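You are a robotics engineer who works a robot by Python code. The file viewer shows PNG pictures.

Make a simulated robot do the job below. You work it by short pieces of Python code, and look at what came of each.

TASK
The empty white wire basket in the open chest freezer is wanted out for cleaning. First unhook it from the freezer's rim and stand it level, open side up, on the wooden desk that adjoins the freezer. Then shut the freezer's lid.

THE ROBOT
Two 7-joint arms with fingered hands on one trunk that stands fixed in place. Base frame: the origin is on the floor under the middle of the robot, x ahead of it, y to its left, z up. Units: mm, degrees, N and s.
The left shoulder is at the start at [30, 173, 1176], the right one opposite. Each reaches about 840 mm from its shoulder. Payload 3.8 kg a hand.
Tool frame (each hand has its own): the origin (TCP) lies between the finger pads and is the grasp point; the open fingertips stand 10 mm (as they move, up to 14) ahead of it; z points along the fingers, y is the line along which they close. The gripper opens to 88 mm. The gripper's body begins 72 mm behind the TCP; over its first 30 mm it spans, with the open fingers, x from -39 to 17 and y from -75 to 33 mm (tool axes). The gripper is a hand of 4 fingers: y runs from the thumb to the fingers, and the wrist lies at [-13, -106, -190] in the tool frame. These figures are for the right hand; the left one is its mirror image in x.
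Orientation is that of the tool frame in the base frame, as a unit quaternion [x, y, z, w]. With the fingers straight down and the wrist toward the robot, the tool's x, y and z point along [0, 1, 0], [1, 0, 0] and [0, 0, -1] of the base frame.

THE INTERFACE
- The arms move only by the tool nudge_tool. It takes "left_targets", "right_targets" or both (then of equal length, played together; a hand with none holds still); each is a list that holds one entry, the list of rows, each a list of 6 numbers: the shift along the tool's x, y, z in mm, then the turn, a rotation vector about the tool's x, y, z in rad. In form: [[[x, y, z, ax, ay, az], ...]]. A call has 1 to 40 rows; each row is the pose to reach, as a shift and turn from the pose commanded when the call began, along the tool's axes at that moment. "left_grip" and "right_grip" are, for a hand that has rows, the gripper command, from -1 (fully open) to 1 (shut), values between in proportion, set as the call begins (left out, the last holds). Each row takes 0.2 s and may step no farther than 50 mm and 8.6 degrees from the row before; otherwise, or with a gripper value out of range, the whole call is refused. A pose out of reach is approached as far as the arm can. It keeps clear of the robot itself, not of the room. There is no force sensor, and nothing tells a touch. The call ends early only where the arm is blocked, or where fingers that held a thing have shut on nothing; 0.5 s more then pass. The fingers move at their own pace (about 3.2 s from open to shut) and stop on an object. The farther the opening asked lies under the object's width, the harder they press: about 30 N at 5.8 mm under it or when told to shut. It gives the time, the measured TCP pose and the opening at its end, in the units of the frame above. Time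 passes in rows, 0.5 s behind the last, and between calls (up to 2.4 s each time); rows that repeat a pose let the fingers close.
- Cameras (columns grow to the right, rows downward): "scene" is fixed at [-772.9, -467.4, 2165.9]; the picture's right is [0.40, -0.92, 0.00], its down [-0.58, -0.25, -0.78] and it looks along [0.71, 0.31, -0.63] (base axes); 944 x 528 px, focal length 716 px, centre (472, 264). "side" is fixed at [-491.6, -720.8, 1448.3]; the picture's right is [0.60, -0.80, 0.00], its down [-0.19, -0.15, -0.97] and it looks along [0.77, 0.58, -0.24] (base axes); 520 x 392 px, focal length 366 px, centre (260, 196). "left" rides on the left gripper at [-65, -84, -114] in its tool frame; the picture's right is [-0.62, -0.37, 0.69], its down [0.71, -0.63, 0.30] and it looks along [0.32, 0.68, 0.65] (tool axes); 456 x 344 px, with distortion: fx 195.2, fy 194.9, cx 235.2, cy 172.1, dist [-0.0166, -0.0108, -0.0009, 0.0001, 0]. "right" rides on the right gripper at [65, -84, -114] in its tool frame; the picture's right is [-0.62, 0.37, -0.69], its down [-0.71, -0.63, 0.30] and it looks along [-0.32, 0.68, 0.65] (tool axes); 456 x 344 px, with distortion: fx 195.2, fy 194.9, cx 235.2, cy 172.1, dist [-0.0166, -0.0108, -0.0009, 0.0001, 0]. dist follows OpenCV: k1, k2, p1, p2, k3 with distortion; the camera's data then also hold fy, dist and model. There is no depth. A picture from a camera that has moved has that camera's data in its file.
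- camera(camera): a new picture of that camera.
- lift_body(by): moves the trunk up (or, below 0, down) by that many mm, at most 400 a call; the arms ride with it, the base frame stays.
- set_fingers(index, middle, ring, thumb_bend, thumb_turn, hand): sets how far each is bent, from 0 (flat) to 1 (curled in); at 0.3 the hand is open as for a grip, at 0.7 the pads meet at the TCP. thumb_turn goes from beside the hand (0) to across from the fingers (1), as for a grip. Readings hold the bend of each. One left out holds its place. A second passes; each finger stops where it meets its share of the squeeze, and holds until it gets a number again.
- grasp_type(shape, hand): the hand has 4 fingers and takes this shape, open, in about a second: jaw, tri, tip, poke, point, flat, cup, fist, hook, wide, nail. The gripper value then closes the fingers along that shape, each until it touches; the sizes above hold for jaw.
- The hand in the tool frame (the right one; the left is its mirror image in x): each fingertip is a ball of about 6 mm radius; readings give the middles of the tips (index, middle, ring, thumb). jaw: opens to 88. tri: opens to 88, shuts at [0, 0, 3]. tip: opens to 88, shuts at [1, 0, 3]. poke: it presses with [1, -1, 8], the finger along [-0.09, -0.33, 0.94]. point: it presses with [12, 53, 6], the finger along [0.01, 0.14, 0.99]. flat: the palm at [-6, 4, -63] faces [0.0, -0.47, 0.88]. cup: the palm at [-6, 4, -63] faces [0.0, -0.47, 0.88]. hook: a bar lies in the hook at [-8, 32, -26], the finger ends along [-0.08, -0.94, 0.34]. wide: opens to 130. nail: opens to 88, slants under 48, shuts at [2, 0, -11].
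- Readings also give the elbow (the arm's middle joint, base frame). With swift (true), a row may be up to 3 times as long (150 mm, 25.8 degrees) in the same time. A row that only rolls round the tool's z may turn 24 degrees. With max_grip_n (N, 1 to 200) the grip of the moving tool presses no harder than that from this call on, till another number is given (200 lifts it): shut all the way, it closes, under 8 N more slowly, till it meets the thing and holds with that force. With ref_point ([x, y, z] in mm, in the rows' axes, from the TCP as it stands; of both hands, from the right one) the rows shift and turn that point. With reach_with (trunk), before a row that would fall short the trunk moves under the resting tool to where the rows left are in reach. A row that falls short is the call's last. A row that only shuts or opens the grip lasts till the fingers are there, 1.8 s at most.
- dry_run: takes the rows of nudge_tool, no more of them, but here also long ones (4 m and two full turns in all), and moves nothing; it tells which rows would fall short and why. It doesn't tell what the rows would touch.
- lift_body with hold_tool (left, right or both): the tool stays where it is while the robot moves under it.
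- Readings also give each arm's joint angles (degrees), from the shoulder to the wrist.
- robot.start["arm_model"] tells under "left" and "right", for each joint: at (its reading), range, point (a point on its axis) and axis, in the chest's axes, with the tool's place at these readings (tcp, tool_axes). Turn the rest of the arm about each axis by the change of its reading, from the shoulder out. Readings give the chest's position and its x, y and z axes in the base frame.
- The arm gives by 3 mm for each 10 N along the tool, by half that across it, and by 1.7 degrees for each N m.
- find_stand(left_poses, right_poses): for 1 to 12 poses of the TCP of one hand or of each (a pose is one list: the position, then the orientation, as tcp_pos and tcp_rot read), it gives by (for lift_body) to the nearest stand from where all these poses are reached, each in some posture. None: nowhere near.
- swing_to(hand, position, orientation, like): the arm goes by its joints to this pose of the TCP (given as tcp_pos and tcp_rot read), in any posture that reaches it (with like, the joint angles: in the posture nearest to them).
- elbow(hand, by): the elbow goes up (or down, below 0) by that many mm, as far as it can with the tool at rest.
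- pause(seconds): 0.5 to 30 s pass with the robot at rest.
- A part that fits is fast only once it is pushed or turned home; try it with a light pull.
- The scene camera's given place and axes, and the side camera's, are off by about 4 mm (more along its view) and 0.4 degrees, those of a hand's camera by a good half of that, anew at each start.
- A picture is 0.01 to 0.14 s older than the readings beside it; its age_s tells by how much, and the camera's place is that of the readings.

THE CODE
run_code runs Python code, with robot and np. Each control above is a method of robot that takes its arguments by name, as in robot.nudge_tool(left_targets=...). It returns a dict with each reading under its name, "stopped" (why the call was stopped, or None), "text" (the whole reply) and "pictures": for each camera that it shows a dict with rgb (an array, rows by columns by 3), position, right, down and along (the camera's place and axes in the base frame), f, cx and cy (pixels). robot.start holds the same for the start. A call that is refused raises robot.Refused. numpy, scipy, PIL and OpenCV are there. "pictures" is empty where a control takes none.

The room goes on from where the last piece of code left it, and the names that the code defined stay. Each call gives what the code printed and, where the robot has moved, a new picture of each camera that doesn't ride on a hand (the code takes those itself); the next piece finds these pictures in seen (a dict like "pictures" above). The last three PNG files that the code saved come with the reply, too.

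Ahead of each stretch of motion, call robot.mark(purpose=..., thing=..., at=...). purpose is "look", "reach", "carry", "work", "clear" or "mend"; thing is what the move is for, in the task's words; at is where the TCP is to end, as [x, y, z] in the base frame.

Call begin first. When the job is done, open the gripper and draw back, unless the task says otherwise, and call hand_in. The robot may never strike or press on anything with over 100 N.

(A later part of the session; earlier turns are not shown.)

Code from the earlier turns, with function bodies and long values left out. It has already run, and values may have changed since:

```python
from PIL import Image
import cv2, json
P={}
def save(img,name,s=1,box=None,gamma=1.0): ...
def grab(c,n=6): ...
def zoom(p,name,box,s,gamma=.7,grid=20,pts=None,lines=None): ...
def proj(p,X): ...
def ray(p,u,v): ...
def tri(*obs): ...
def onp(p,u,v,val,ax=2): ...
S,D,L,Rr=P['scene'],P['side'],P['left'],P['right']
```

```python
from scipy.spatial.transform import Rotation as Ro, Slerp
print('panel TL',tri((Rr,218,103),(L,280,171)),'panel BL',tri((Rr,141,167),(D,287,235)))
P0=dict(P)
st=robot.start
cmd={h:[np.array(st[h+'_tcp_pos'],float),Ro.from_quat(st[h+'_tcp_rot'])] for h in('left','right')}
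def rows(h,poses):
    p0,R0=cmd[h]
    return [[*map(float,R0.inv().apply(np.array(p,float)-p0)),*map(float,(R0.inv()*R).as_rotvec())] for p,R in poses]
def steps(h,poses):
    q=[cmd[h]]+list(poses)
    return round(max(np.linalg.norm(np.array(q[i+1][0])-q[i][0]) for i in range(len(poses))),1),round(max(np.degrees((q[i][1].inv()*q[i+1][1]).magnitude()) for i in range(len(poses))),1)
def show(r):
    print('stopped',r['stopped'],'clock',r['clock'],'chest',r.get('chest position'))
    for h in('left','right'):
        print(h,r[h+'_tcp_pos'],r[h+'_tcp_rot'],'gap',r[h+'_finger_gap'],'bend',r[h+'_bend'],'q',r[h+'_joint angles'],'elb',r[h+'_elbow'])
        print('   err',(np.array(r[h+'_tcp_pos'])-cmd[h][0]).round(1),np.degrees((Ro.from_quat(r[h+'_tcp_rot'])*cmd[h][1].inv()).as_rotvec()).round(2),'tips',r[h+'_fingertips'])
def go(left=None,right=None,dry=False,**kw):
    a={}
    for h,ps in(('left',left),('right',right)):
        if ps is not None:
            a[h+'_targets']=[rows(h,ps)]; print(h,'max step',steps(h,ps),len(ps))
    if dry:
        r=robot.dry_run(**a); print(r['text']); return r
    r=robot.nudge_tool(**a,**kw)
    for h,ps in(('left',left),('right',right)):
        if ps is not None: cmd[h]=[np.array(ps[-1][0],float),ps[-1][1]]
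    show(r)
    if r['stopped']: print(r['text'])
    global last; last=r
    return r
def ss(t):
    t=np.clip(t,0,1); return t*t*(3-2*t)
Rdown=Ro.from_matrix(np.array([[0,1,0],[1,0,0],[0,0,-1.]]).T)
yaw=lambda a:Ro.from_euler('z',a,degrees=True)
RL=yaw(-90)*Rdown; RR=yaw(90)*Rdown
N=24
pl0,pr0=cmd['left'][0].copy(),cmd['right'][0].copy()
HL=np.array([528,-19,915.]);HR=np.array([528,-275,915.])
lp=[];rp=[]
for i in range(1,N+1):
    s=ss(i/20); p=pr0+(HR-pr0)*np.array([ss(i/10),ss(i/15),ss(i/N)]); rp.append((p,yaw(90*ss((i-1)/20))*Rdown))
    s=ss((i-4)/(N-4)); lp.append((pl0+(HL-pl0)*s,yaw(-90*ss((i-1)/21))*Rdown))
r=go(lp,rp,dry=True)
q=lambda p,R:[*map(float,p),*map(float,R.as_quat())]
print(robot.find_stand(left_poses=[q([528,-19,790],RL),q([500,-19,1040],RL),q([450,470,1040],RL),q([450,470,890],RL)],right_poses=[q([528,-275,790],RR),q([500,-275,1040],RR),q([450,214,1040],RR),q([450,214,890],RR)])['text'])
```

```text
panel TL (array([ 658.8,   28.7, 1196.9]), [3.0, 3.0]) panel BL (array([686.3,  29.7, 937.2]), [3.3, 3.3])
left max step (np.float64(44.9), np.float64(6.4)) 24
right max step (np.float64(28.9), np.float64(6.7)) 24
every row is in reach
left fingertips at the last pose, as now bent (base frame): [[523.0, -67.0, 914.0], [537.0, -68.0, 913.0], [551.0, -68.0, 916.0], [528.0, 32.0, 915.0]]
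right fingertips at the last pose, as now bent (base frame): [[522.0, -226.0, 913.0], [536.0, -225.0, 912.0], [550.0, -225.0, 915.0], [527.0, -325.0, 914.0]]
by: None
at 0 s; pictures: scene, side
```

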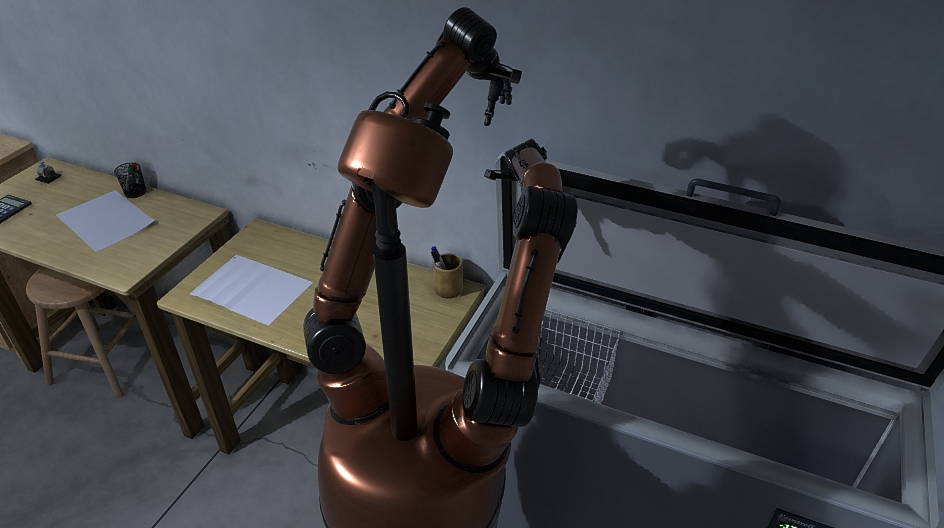

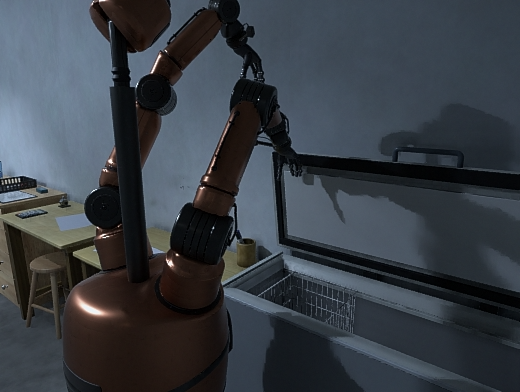

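```python
def fs(h,p,R):
    return robot.find_stand(**{h+'_poses':[q(p,R)]})['by']
for p in([528,-19,790],[500,-19,1040],[450,470,1040],[450,470,890],[430,440,890]): print('L',p,fs('left',p,RL))
for p in([528,-275,790],[500,-275,1040],[450,0,1040],[450,100,1040],[450,150,1040],[450,180,1040],[450,214,1040],[450,100,890],[450,150,890],[450,180,890],[450,214,890],[420,180,890],[480,180,890]): print('R',p,fs('right',p,RR))
```

```text
L [528, -19, 790] -100.0
L [500, -19, 1040] 0.0
L [450, 470, 1040] 100.0
L [450, 470, 890] -100.0
L [430, 440, 890] -100.0
R [528, -275, 790] -100.0
R [500, -275, 1040] 0.0
R [450, 0, 1040] 0.0
R [450, 100, 1040] 0.0
R [450, 150, 1040] 0.0
R [450, 180, 1040] 0.0
R [450, 214, 1040] 0.0
R [450, 100, 890] 0.0
R [450, 150, 890] 0.0
R [450, 180, 890] -100.0
R [450, 214, 890] -100.0
R [420, 180, 890] 0.0
R [480, 180, 890] -100.0
at 0 s; pictures: scene, side
```

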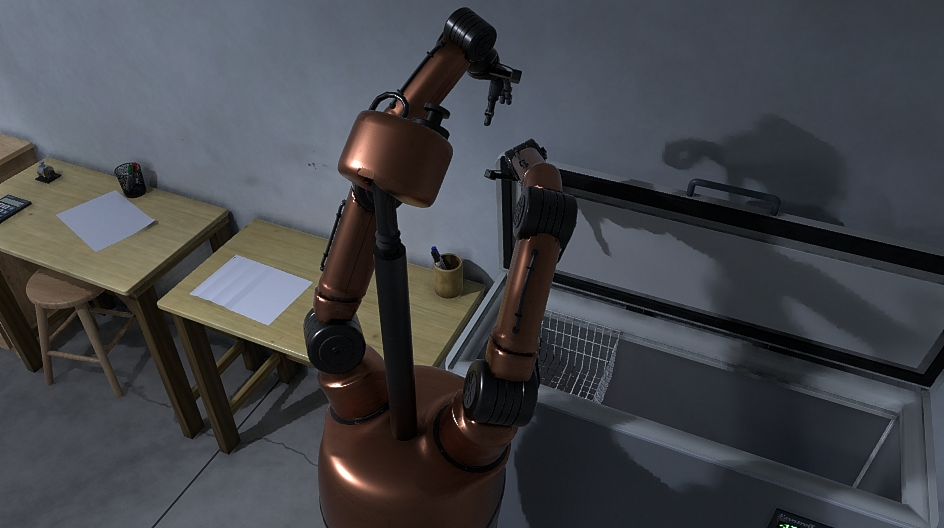

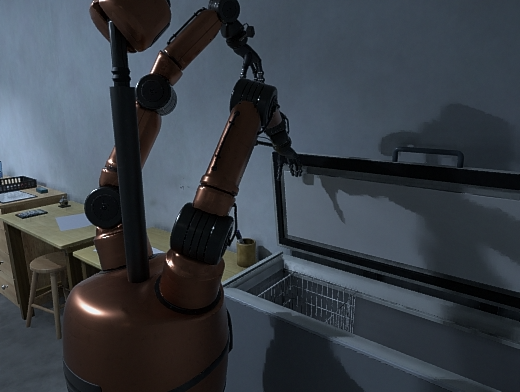

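```python
from scipy.optimize import least_squares
AM=robot.start['arm_model']
def fk(h,qd,chest=np.array([0,0,1175.3])):
    m=AM[h];R=np.eye(3);t=np.zeros(3);pts=[]
    for i in range(7):
        p=np.array(m['point'][i]);a=np.array(m['axis'][i]);a=a/np.linalg.norm(a)
        pts.append(R@p+t+chest)
        Ri=Ro.from_rotvec(a*np.radians(qd[i]-m['at'][i])).as_matrix()
        t=R@(p-Ri@p)+t;R=R@Ri
    A=np.array(m['tool_axes']).T
    return R@np.array(m['tcp'])+t+chest,Ro.from_matrix(R@A),pts
def ik(h,p,R,q0,dz=0,w=0.02):
    rg=np.array(AM[h]['range']);ch=np.array([0,0,1175.3+dz]);mid=rg.mean(1);half=(rg[:,1]-rg[:,0])/2
    def f(x):
        a,B,_=fk(h,x,ch)
        return np.r_[a-p,300*(B*R.inv()).as_rotvec(),w*(x-q0),0.6*((x-mid)/half)**5]
    s=least_squares(f,np.clip(q0,rg[:,0]+2.1,rg[:,1]-2.1),bounds=(rg[:,0]+2,rg[:,1]-2),max_nfev=40)
    return s.x,np.linalg.norm(s.fun[:6]),fk(h,s.x,ch)[2]
def simpath(h,keys,q0,dz,n=5,pr=True):
    qq=np.array(q0,float)
    for k in range(1,len(keys)):
        worst=0
        for t in np.linspace(0,1,n+1)[1:]:
            p=np.array(keys[k-1][0])*(1-t)+np.array(keys[k][0])*t
            R=keys[k-1][1]*Ro.from_rotvec((keys[k-1][1].inv()*keys[k][1]).as_rotvec()*t)
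            qq,e,pts=ik(h,p,R,qq,dz);worst=max(worst,e)
        if pr: print(h,np.round(keys[k][0]),'e',round(worst,1),qq.round(),'elb',pts[3].round(),'wr',pts[5].round())
    return qq
dz=-100
simpath('left',[(pl0+[0,0,dz],Rdown),(HL,RL),([528,-19,790],RL),([490,-19,1030],RL),([450,445,1030],RL),([450,445,890],RL)],st['left_joint angles'],dz)
simpath('right',[(pr0+[0,0,dz],Rdown),(HR,RR),([528,-275,790],RR),([490,-275,1030],RR),([450,189,1030],RR),([450,189,890],RR)],st['right_joint angles'],dz)
```

```text
left [528. -19. 915.] e 0.0 [  7.  55.  29.  81. -10.  45. -74.] elb [ 313.  246. 1217.] wr [ 541.   87. 1105.]
left [528 -19 790] e 0.0 [ 11.  69.  26.  78. -13.  36. -80.] elb [ 340.  241. 1140.] wr [541.  87. 980.]
left [ 490  -19 1030] e 0.0 [  6.  41.  33.  86.  -6.  52. -67.] elb [ 263.  255. 1285.] wr [ 503.   87. 1220.]
left [ 450  445 1030] e 0.0 [  48.   42.   30.   50.   -4.   99. -114.] elb [ 201.  404. 1225.] wr [ 463.  551. 1220.]
left [450 445 890] e 0.0 [  53.   51.   28.   59.   -7.   83. -121.] elb [ 207.  426. 1174.] wr [ 463.  551. 1080.]
right [ 528. -275.  915.] e 0.0 [ 43.  55.  46.  69. -20.  72. -94.] elb [ 249. -391. 1173.] wr [ 541. -381. 1105.]
right [ 528 -275  790] e 0.0 [  44.   67.   41.   66.  -25.   63. -100.] elb [ 267. -393. 1101.] wr [ 541. -381.  980.]
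right [ 490 -275 1030] e 0.0 [ 47.  40.  52.  75. -14.  79. -90.] elb [ 204. -389. 1243.] wr [ 503. -381. 1220.]
right [ 450  189 1030] e 0.0 [-11.  53.  39.  79. -23.  47. -41.] elb [ 296. -162. 1261.] wr [ 463.   83. 1220.]
right [450 189 890] e 0.0 [ -8.  64.  33.  86. -29.  30. -44.] elb [ 328. -155. 1202.] wr [ 463.   83. 1080.]
at 0 s; pictures: none, as the robot has not moved
```

```python
robot.mark(purpose="reach",thing="white wire basket",at=[528,-275,790])
r=robot.lift_body(by=-100)
for h in cmd: cmd[h][0]=cmd[h][0]+[0,0,-100]
show(r)
pl0,pr0=cmd['left'][0].copy(),cmd['right'][0].copy()
N=22
lp=[];rp=[]
for i in range(1,N+1):
    p=pr0+(HR-pr0)*np.array([ss(i/10),ss(i/15),ss(i/N)]); rp.append((p,yaw(90*ss((i-1)/20))*Rdown))
    s=ss((i-4)/(N-4)); lp.append((pl0+(HL-pl0)*s,yaw(-90*ss((i-1)/20))*Rdown))
r=go(lp,rp,dry=True)
```

```text
stopped None clock 1.8 chest [-0.9, 0.4, 1074.8]
left [427.7, 4.1, 1408.1] [0.707, 0.707, 0.0, 0.0] gap 87.7 bend [0.3, 0.3, 0.3, 0.3, 0.97] q [-47.3, 31.5, 2.6, 28.4, -41.9, 102.1, 26.6] elb [163.2, 123.9, 1365.3]
   err [-1.4  1.   1.6] [0. 0. 0.] tips [[-4.6, 49.2, 2.1], [8.7, 50.0, 2.9], [22.5, 50.0, 0.1], [0.3, -49.9, 1.6]]
right [573.8, -34.0, 1098.1] [0.707, 0.707, 0.0, 0.001] gap 87.7 bend [0.3, 0.3, 0.3, 0.3, 0.97] q [-28.4, 30.9, -6.9, 85.9, -41.5, 41.2, 43.2] elb [204.1, -177.5, 1348.4]
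   err [0.  0.8 0. ] [0. 0. 0.] tips [[4.7, 48.8, 2.4], [-8.9, 50.6, 2.7], [-21.9, 50.1, 0.4], [0.0, -49.9, 0.6]]
left max step (np.float64(41.6), np.float64(6.7)) 22
right max step (np.float64(27.0), np.float64(6.7)) 22
every row is in reach
left fingertips at the last pose, as now bent (base frame): [[523.0, -67.0, 914.0], [537.0, -68.0, 913.0], [551.0, -68.0, 916.0], [528.0, 32.0, 915.0]]
right fingertips at the last pose, as now bent (base frame): [[523.0, -226.0, 913.0], [537.0, -225.0, 912.0], [551.0, -225.0, 915.0], [528.0, -325.0, 914.0]]
at 2 s; pictures: scene, side
```

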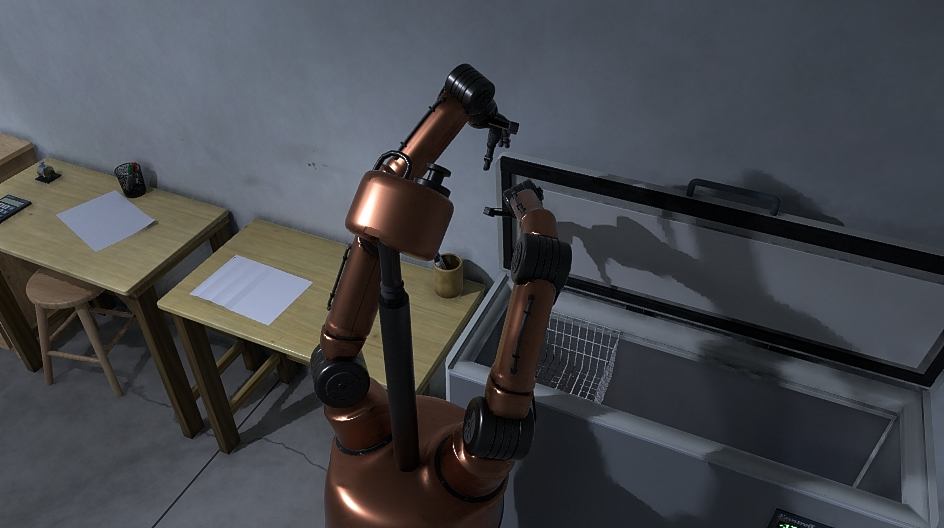

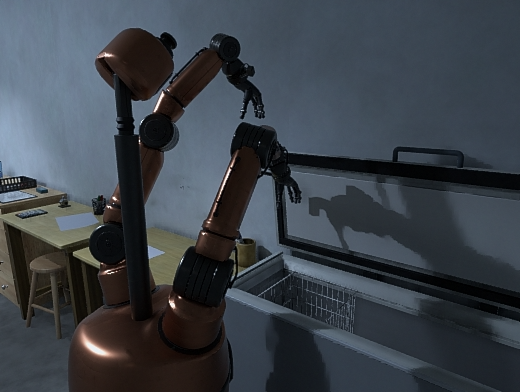

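```python
P1={c:grab(c,4) for c in ["scene","side","left","right"]}
HL=np.array([522,-19,880.]);HR=np.array([522,-275,880.])
lp=[];rp=[]
for i in range(1,N+1):
    p=pr0+(HR-pr0)*np.array([ss(i/10),ss(i/15),ss(i/N)]); rp.append((p,yaw(90*ss((i-1)/20))*Rdown))
    s=ss((i-4)/(N-4)); lp.append((pl0+(HL-pl0)*s,yaw(-90*ss((i-1)/20))*Rdown))
robot.mark(purpose="reach",thing="white wire basket",at=[522,-275,790])
r=go(lp,rp,left_grip=0.0,right_grip=0.0)
P2={c:grab(c,6) for c in ["scene","side","left","right"]}
zoom(P2['left'],'l.png',(0,0,456,344),3)
zoom(P2['right'],'r.png',(0,0,456,344),3)
zoom(P1['right'],'r1.png',(0,0,456,344),3)
```

```text
left max step (np.float64(44.4), np.float64(6.7)) 22
right max step (np.float64(28.1), np.float64(6.7)) 22
stopped None clock 6.5 chest [-0.6, 0.1, 1074.7]
left [522.0, -19.3, 879.7] [1.0, 0.001, -0.001, 0.001] gap 43.1 bend [0.5, 0.5, 0.5, 0.51, 1.0] q [6.4, 57.0, 24.2, 82.8, -4.9, 40.6, -79.2] elb [320.0, 240.4, 1209.3]
   err [ 0.  -0.3 -0.3] [-0.11  0.11  0.11] tips [[-5.6, 28.2, 3.1], [9.1, 28.1, 3.3], [22.4, 29.0, 0.0], [0.4, -27.5, 2.4]]
right [522.7, -274.5, 880.8] [-0.001, 1.0, 0.002, -0.001] gap 43.7 bend [0.5, 0.5, 0.5, 0.5, 1.0] q [42.2, 55.1, 39.3, 70.8, -16.1, 67.4, -98.6] elb [252.3, -391.1, 1169.2]
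   err [0.7 0.5 0.8] [0.23 0.11 0.11] tips [[5.2, 27.2, 2.8], [-9.5, 27.8, 2.8], [-23.5, 28.9, 0.0], [0.4, -28.5, 2.6]]
at 7 s; pictures: scene, side, l.png, r.png, r1.png
```

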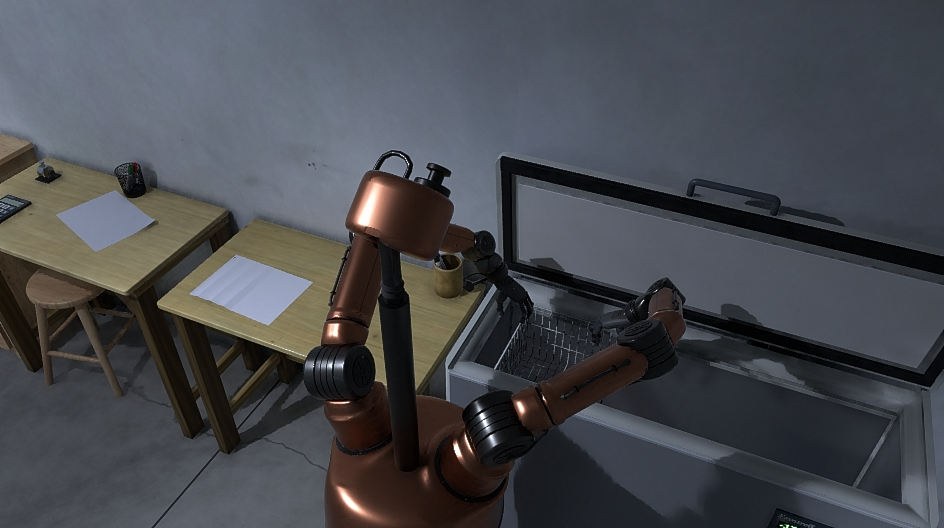

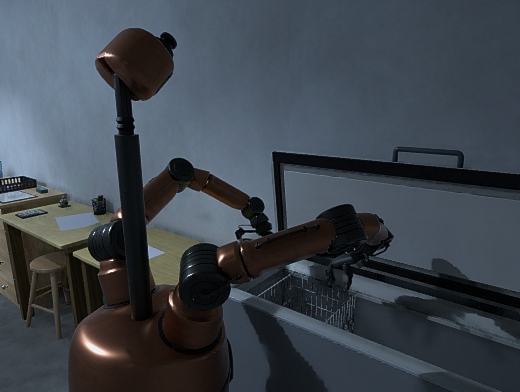

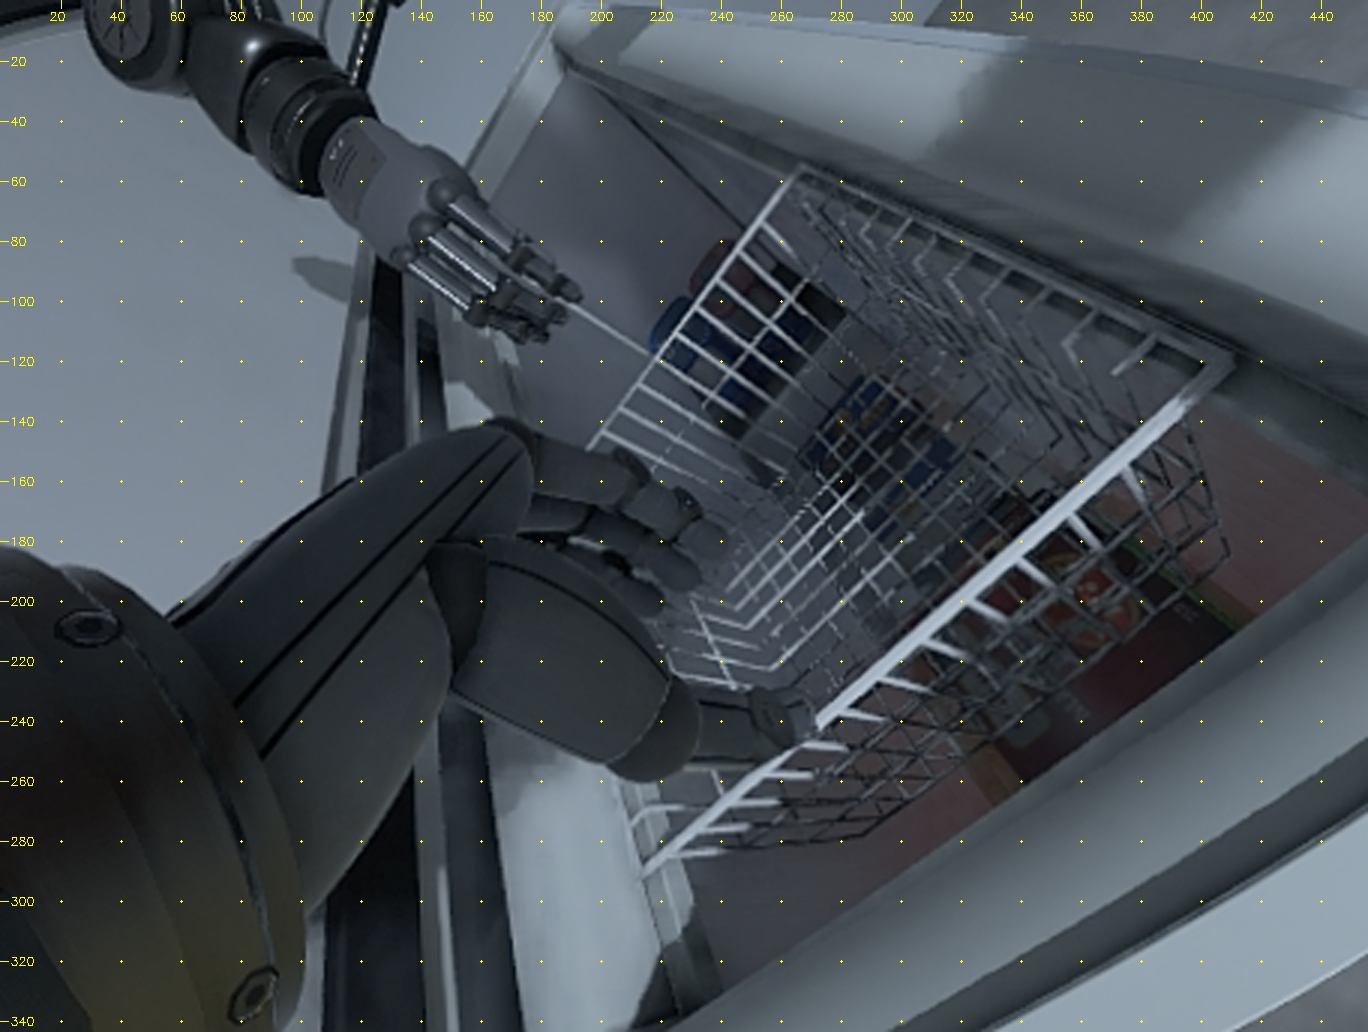

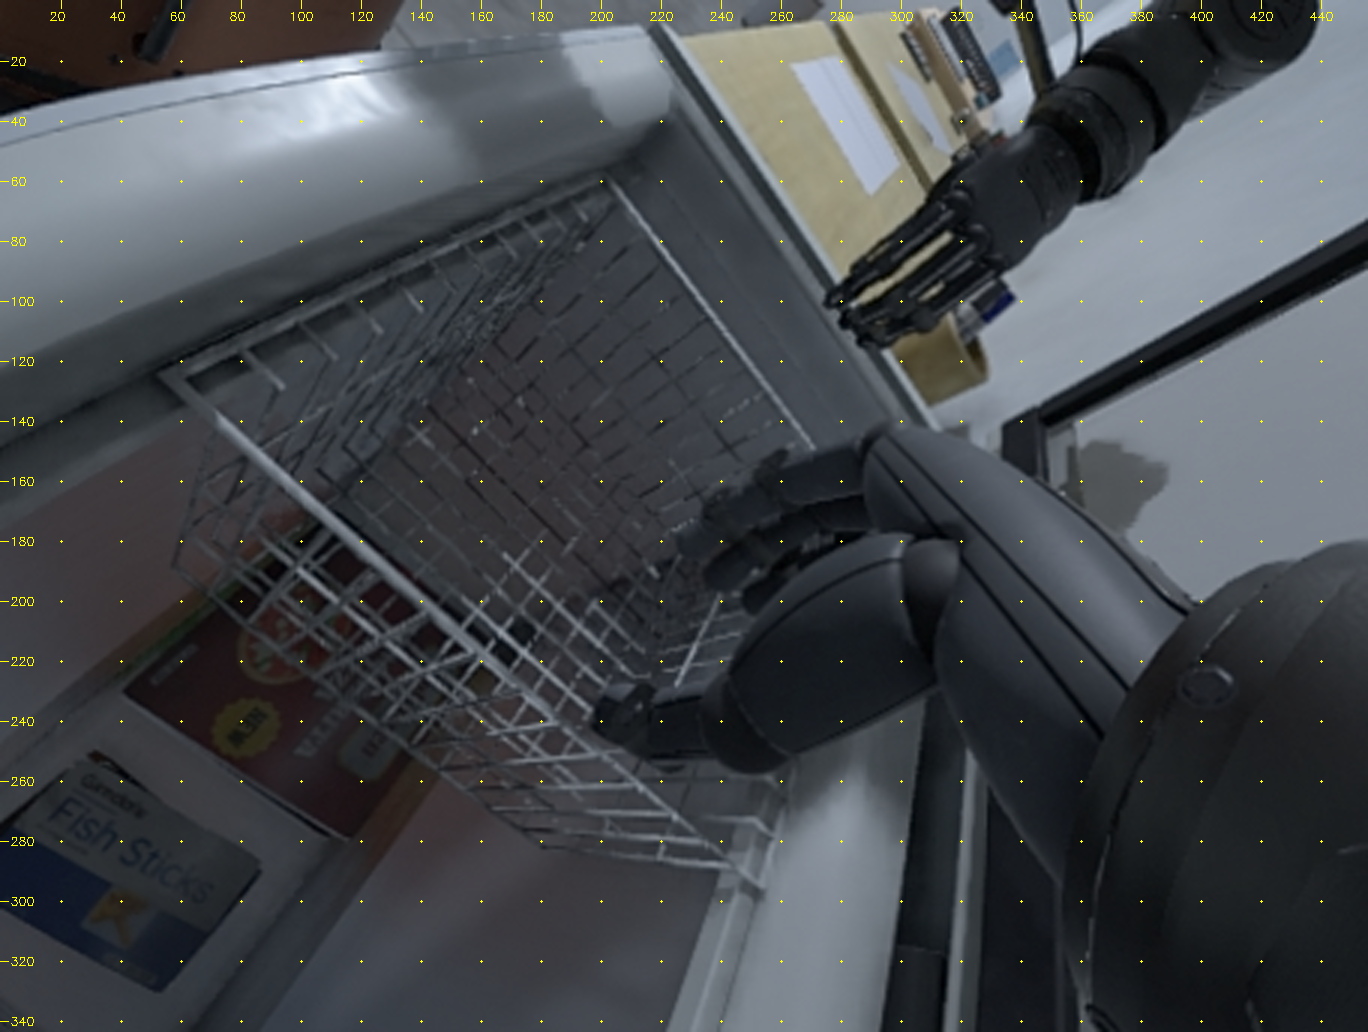

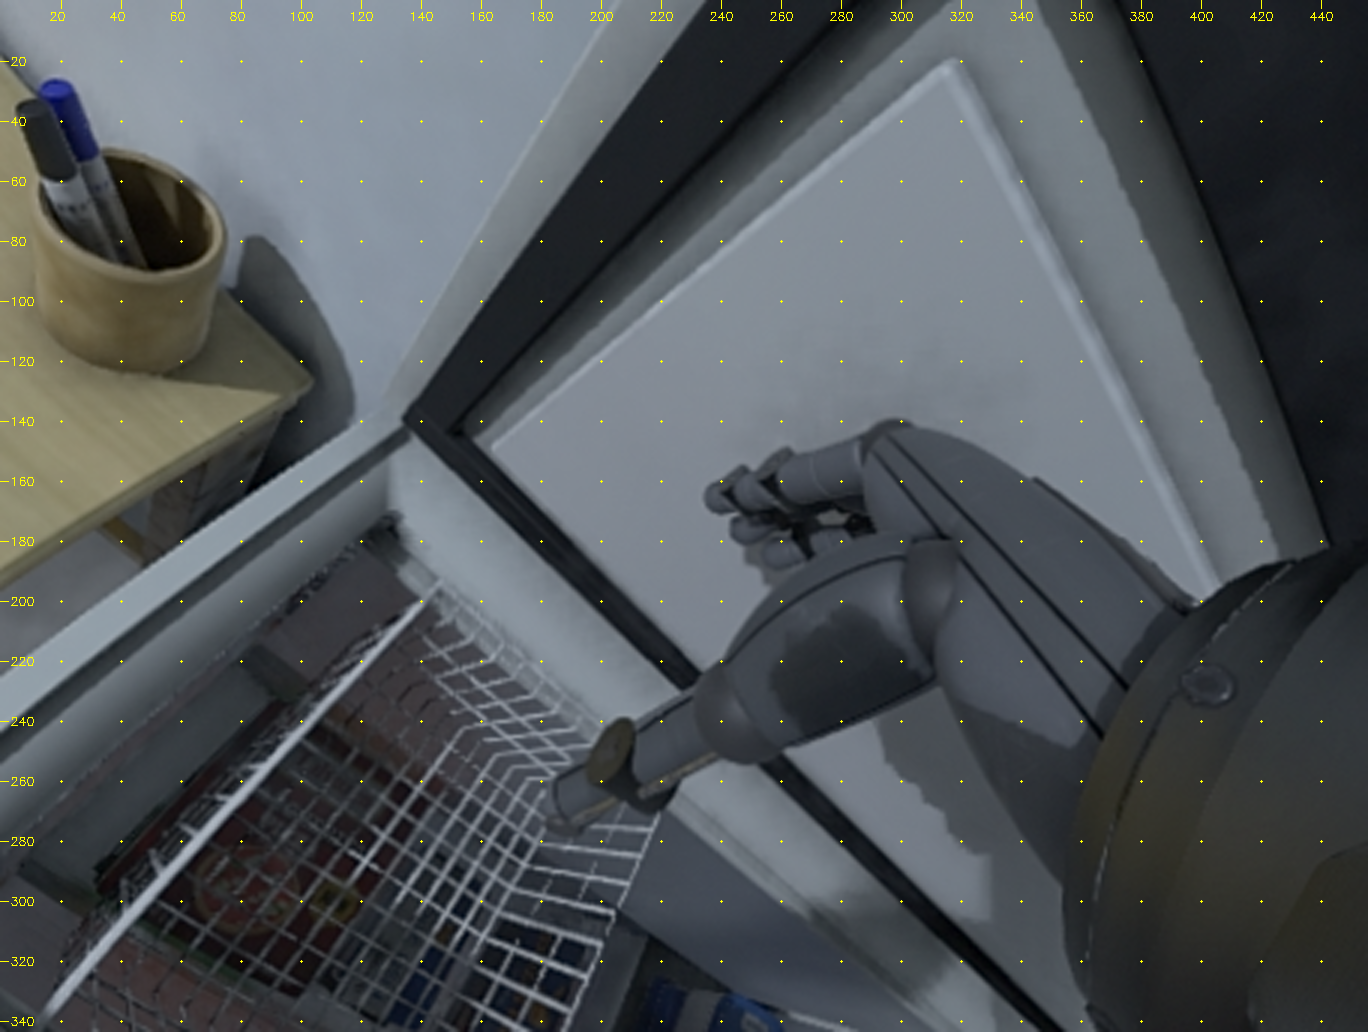

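```python
L2,R2,R1=P2['left'],P2['right'],P1['right']
print('near-left top',tri((L2,408,119.5),(R2,201.5,57)))
print('near-right top',tri((L2,267.5,55.5),(R2,55.5,124)))
print('far-left top',tri((L2,213.5,292),(R1,146.5,193),(Rr,131,203.5)))
print('far-right top',tri((R2,254.5,296),(S,620,331),(L,397.5,141.5)))
print('near-left bottom',tri((L2,409,184),(R2,141,134)))
print('near-right bottom',tri((R2,57.5,188),(L2,313,113)))
for z in (795,800):
    print(z,onp(L2,408,119.5,z),onp(L2,340,182,z),onp(L2,213.5,292,z),'|',onp(R2,55.5,124,z),onp(R2,140,200,z),onp(R2,254.5,296,z))
for z in (630,640,650,660):
    print(z,onp(L2,409,184,z),onp(L2,287,278,z),onp(R2,57.5,188,z),onp(R2,180.5,282,z))
print('desk corner',tri((Rr,94.5,144),(R1,104,127),(S,484.5,284.5)))
print('paper',tri((S,312,283),(L,255,303),(R2,289.5,64.5)),tri((S,268.5,325),(R2,263,20.5)))
print('side lip near',tri((R2,217,8),(L,395,291)))
zoom(L2,'l.png',(200,90,430,310),5,gamma=.6)
zoom(R2,'r.png',(40,90,270,310),5,gamma=.55)
```

```text
near-left top (array([385.5, -22.2, 796.3]), [0.3, 0.3])
near-right top (array([ 385.5, -277.6,  795.1]), [1.5, 1.5])
far-left top (array([674.4, -21.1, 795.9]), [0.1, 1.3, 1.3])
far-right top (array([ 670.1, -276.7,  795.1]), [0.8, 4.1, 3.4])
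near-left bottom (array([392.6, -44.5, 536. ]), [3.8, 3.8])
near-right bottom (array([ 395.3, -272.3,  606.8]), [2.7, 2.7])
795 [385.3 -22.8 795. ] [462.6 -21.8 795. ] [675.3 -21.5 795. ] | [ 383.8 -277.4  795. ] [ 479.3 -278.4  795. ] [ 670.7 -277.3  795. ]
800 [387.1 -20.6 800. ] [462.5 -19.6 800. ] [669.8 -19.3 800. ] | [ 385.7 -279.4  800. ] [ 478.7 -280.4  800. ] [ 665.4 -279.3  800. ]
630 [402.9 -22.1 630. ] [656.2 -21.7 630. ] [ 401.5 -277.6  630. ] [ 652.3 -278.2  630. ]
640 [404.4 -19.7 640. ] [650.8 -19.3 640. ] [ 403.  -279.8  640. ] [ 646.9 -280.4  640. ]
650 [405.9 -17.3 650. ] [645.3 -17.  650. ] [ 404.5 -282.1  650. ] [ 641.5 -282.7  650. ]
660 [407.4 -15.  660. ] [639.9 -14.6 660. ] [ 406.  -284.3  660. ] [ 636.2 -284.9  660. ]
desk corner (array([740. , 148.4, 757. ]), [4.1, 4.8, 8.7])
paper (array([546.6, 644.4, 743.4]), [2.4, 4.4, 2.7]) (array([334.9, 652.3, 746.5]), [3.2, 3.2])
side lip near (array([329.7,  76.9, 829.6]), [0.7, 0.7])
at 7 s; pictures: l.png, r.png
```

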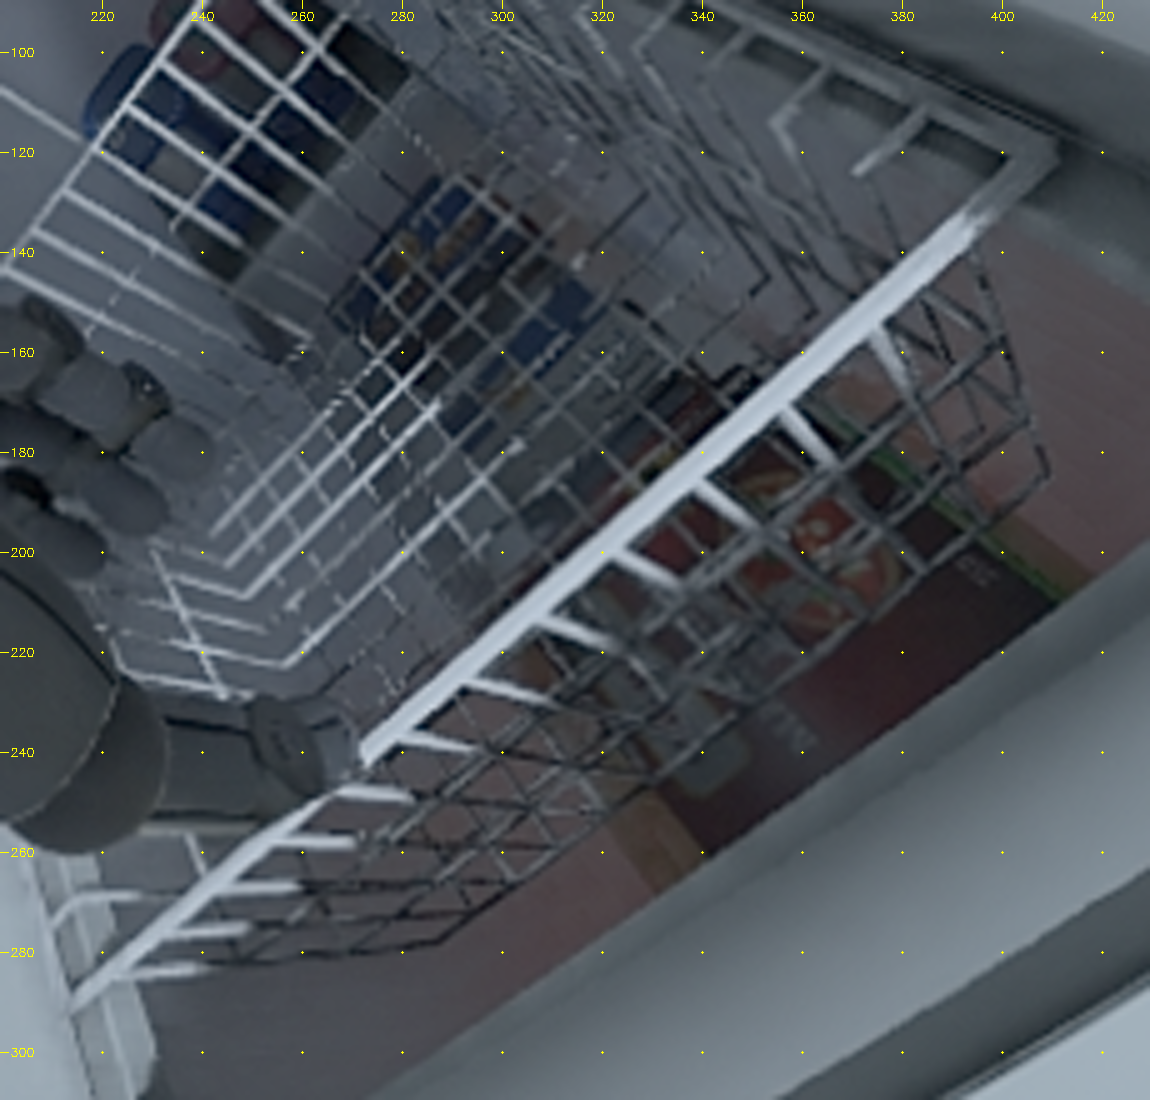

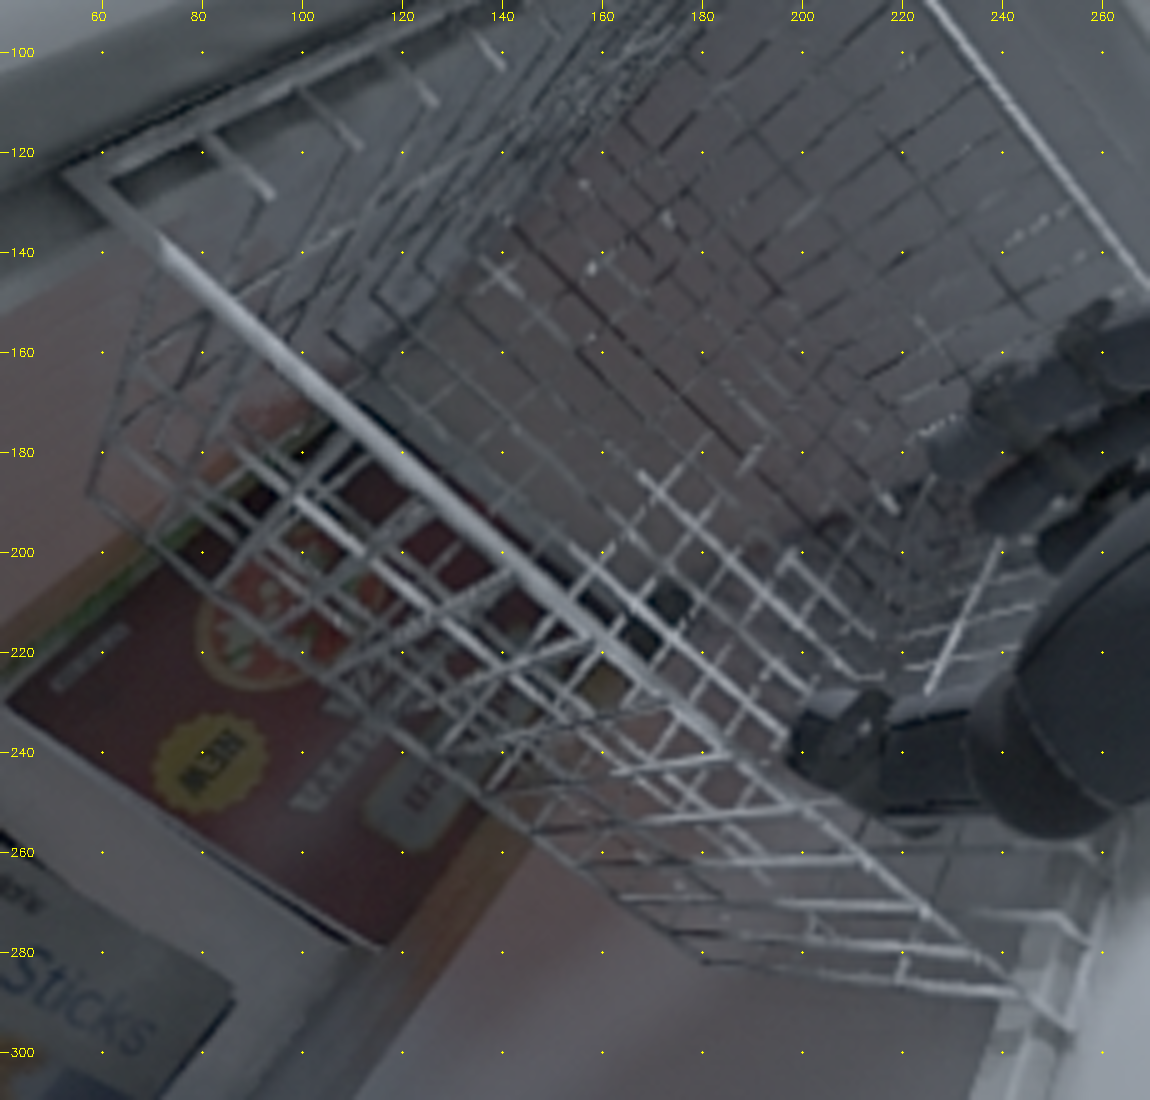

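```python
def basket(off=(0,0,0),zb=628,wires=True):
    o=np.array(off,float);ls=[]
    yl,yr=-21.5,-278
    T=[(385,yl,796),(673,yl,796),(673,yr,796),(385,yr,796)]
    B=[(402.5,yl,zb),(655.5,yl,zb),(655.5,yr,zb),(402.5,yr,zb)]
    for i in range(4):
        ls+=[(T[i],T[(i+1)%4]),(B[i],B[(i+1)%4]),(B[i],(B[i][0],B[i][1],796))]
    if wires:
        for x in np.linspace(402.5,655.5,14):
            for y in(yl,yr): ls.append(((x,y,796),(x,y,780)))
    return [(np.array(a)+o,np.array(b)+o) for a,b in ls]
zoom(L2,'l.png',(180,40,430,310),4,gamma=.6,lines=basket(),grid=0)
zoom(R2,'r.png',(40,40,290,310),4,gamma=.55,lines=basket(),grid=0)
zoom(R1,'r1.png',(0,120,260,344),4,gamma=.55,lines=basket(),grid=0)
```

```text
at 7 s; pictures: l.png, r.png, r1.png
```

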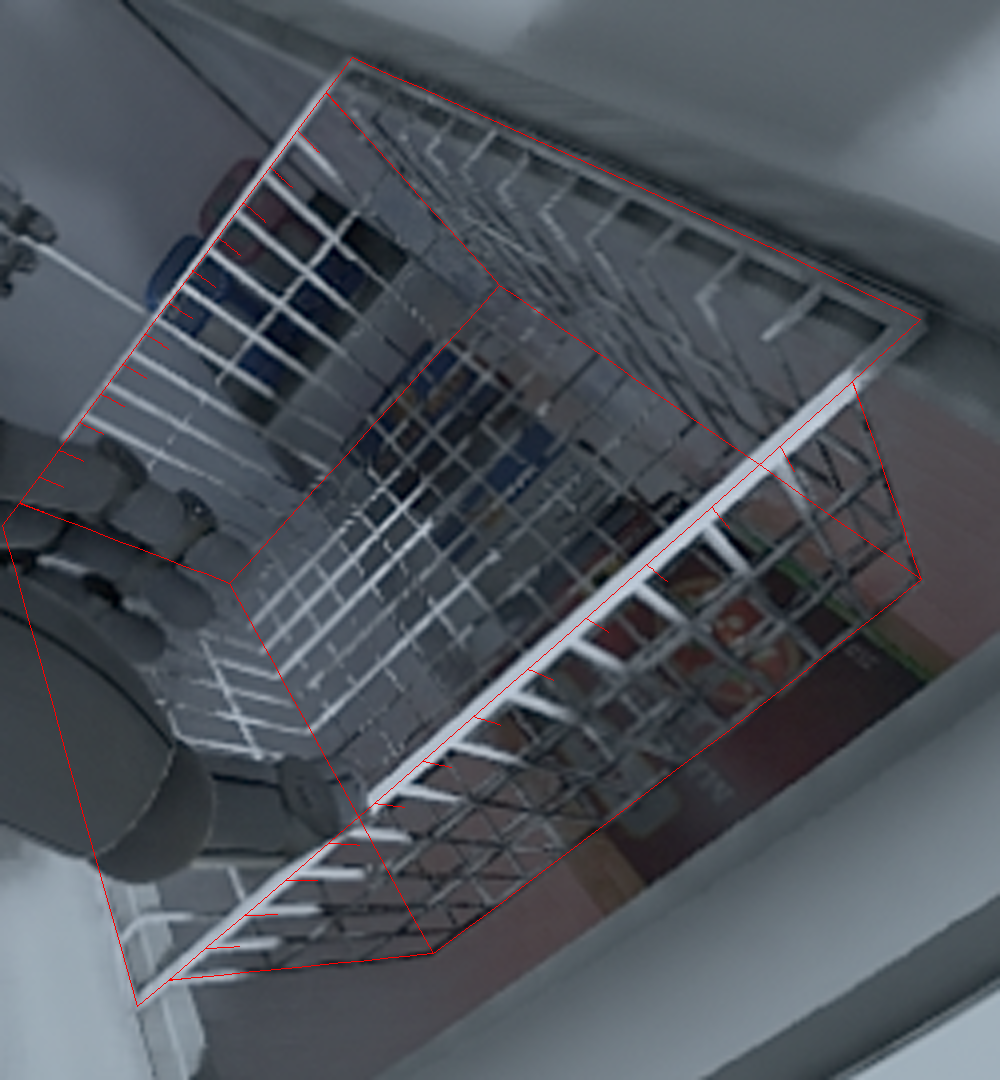

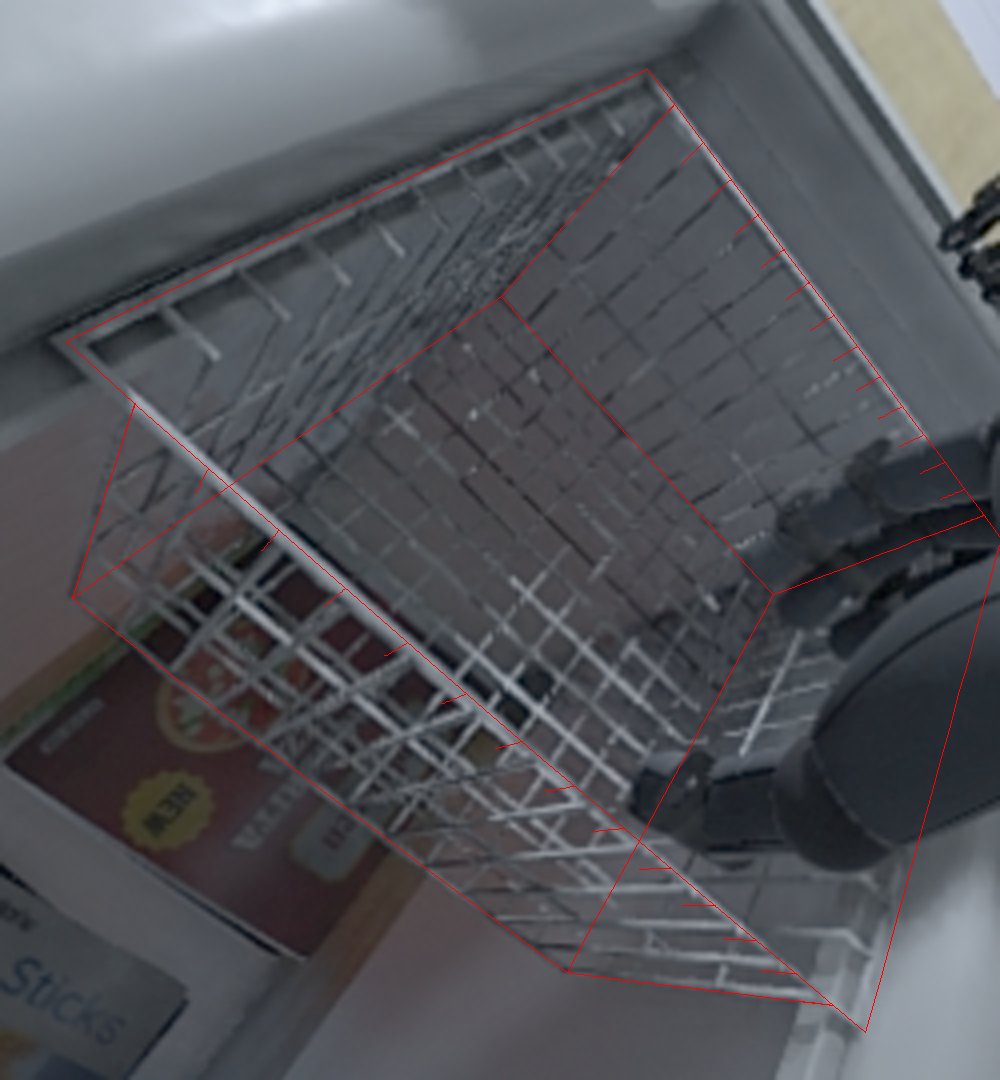

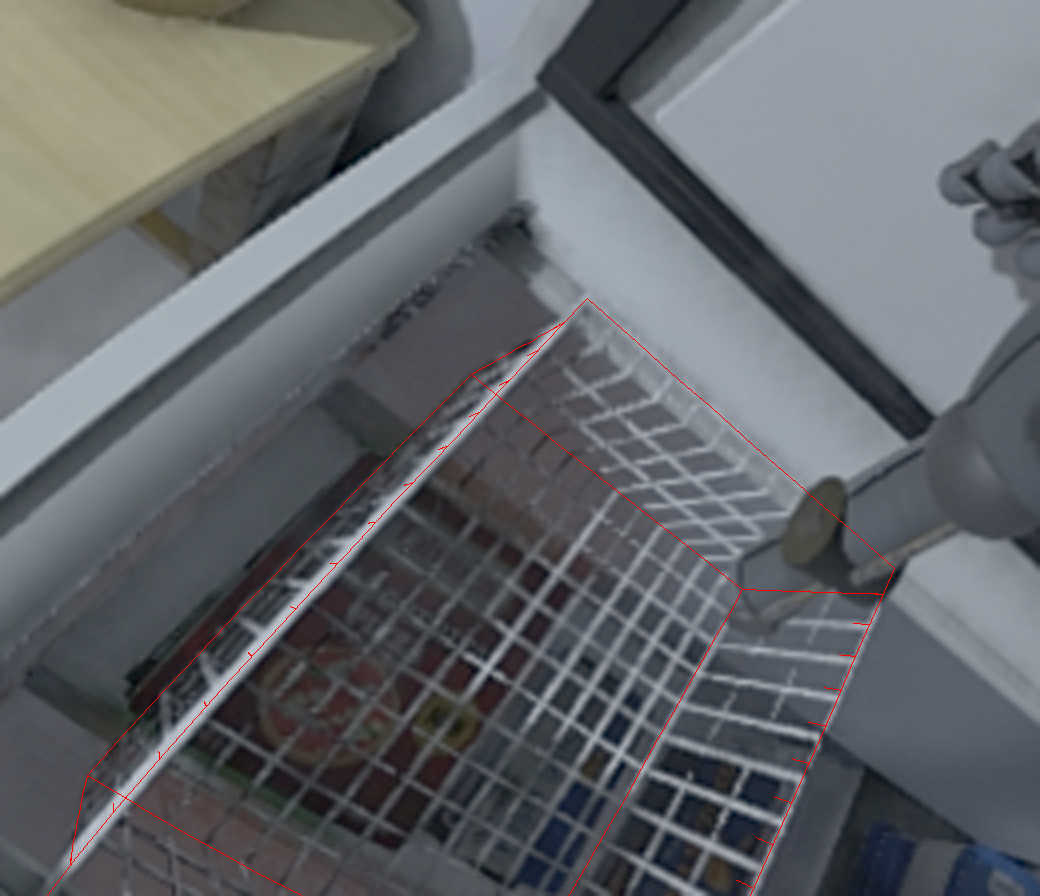

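```python
print('panel BL',tri((Rr,141,167),(R1,163.5,149),(R2,357.5,141.5)),'TL',tri((Rr,218,103),(R1,317,20)),'gasket BL',tri((Rr,117,159.5),(R1,133.5,139),(R2,333,141.5)))
def line(h,p,R=None,n=6):
    p0,R0=cmd[h]; R=R0 if R is None else R; rv=(R0.inv()*R).as_rotvec()
    return [(p0+(np.array(p,float)-p0)*ss(i/n),R0*Ro.from_rotvec(rv*ss(i/n))) for i in range(1,n+1)]
GL=np.array([528,-21.5,791.]);GR=np.array([528,-278,791.])
lp,rp=line('left',GL),line('right',GR)
r=go(lp,rp,dry=True)
if 'every row' in r['text']:
    robot.mark(purpose="reach",thing="white wire basket",at=list(GR))
    r=go(lp,rp)
    P3={c:grab(c,4) for c in ["left","right"]}
    zoom(P3['left'],'l.png',(180,130,340,270),6,gamma=.6,grid=0)
    zoom(P3['right'],'r.png',(130,130,290,270),6,gamma=.55,grid=0)
```

```text
panel BL (array([688.4,  27.1, 932.9]), [2.5, 1.5, 3.3]) TL (array([ 652.4,   26.6, 1199.6]), [0.4, 0.4]) gasket BL (array([691.5,  71.1, 882.9]), [1.6, 2.0, 3.3])
left max step (np.float64(21.5), np.float64(0.0)) 6
right max step (np.float64(21.5), np.float64(0.0)) 6
every row is in reach
left fingertips at the last pose, as now bent (base frame): [[523.0, -49.0, 789.0], [537.0, -49.0, 789.0], [551.0, -50.0, 792.0], [528.0, 7.0, 790.0]]
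right fingertips at the last pose, as now bent (base frame): [[522.0, -250.0, 788.0], [536.0, -250.0, 788.0], [550.0, -249.0, 791.0], [527.0, -307.0, 789.0]]
left max step (np.float64(21.5), np.float64(0.0)) 6
right max step (np.float64(21.5), np.float64(0.0)) 6
stopped None clock 8.3 chest [-0.5, 0.1, 1074.7]
left [528.9, -21.2, 791.3] [1.0, 0.003, -0.001, 0.001] gap 43.1 bend [0.5, 0.5, 0.5, 0.51, 1.0] q [8.3, 68.4, 22.8, 77.8, -7.1, 35.5, -83.6] elb [339.8, 232.5, 1147.5]
   err [0.9 0.3 0.3] [-0.11  0.11  0.34] tips [[-5.6, 28.2, 3.1], [9.1, 28.1, 3.3], [22.4, 29.0, 0.0], [0.4, -27.5, 2.4]]
right [528.4, -277.9, 790.9] [0.0, 1.0, 0.002, -0.001] gap 43.7 bend [0.5, 0.5, 0.5, 0.5, 1.0] q [42.0, 65.8, 36.0, 65.0, -18.8, 63.0, -103.3] elb [271.5, -388.1, 1109.2]
   err [ 0.4  0.1 -0.1] [0.23 0.11 0.  ] tips [[5.2, 27.2, 2.8], [-9.5, 27.8, 2.8], [-23.5, 28.9, 0.0], [0.4, -28.5, 2.6]]
at 8 s; pictures: scene, side, l.png, r.png
```

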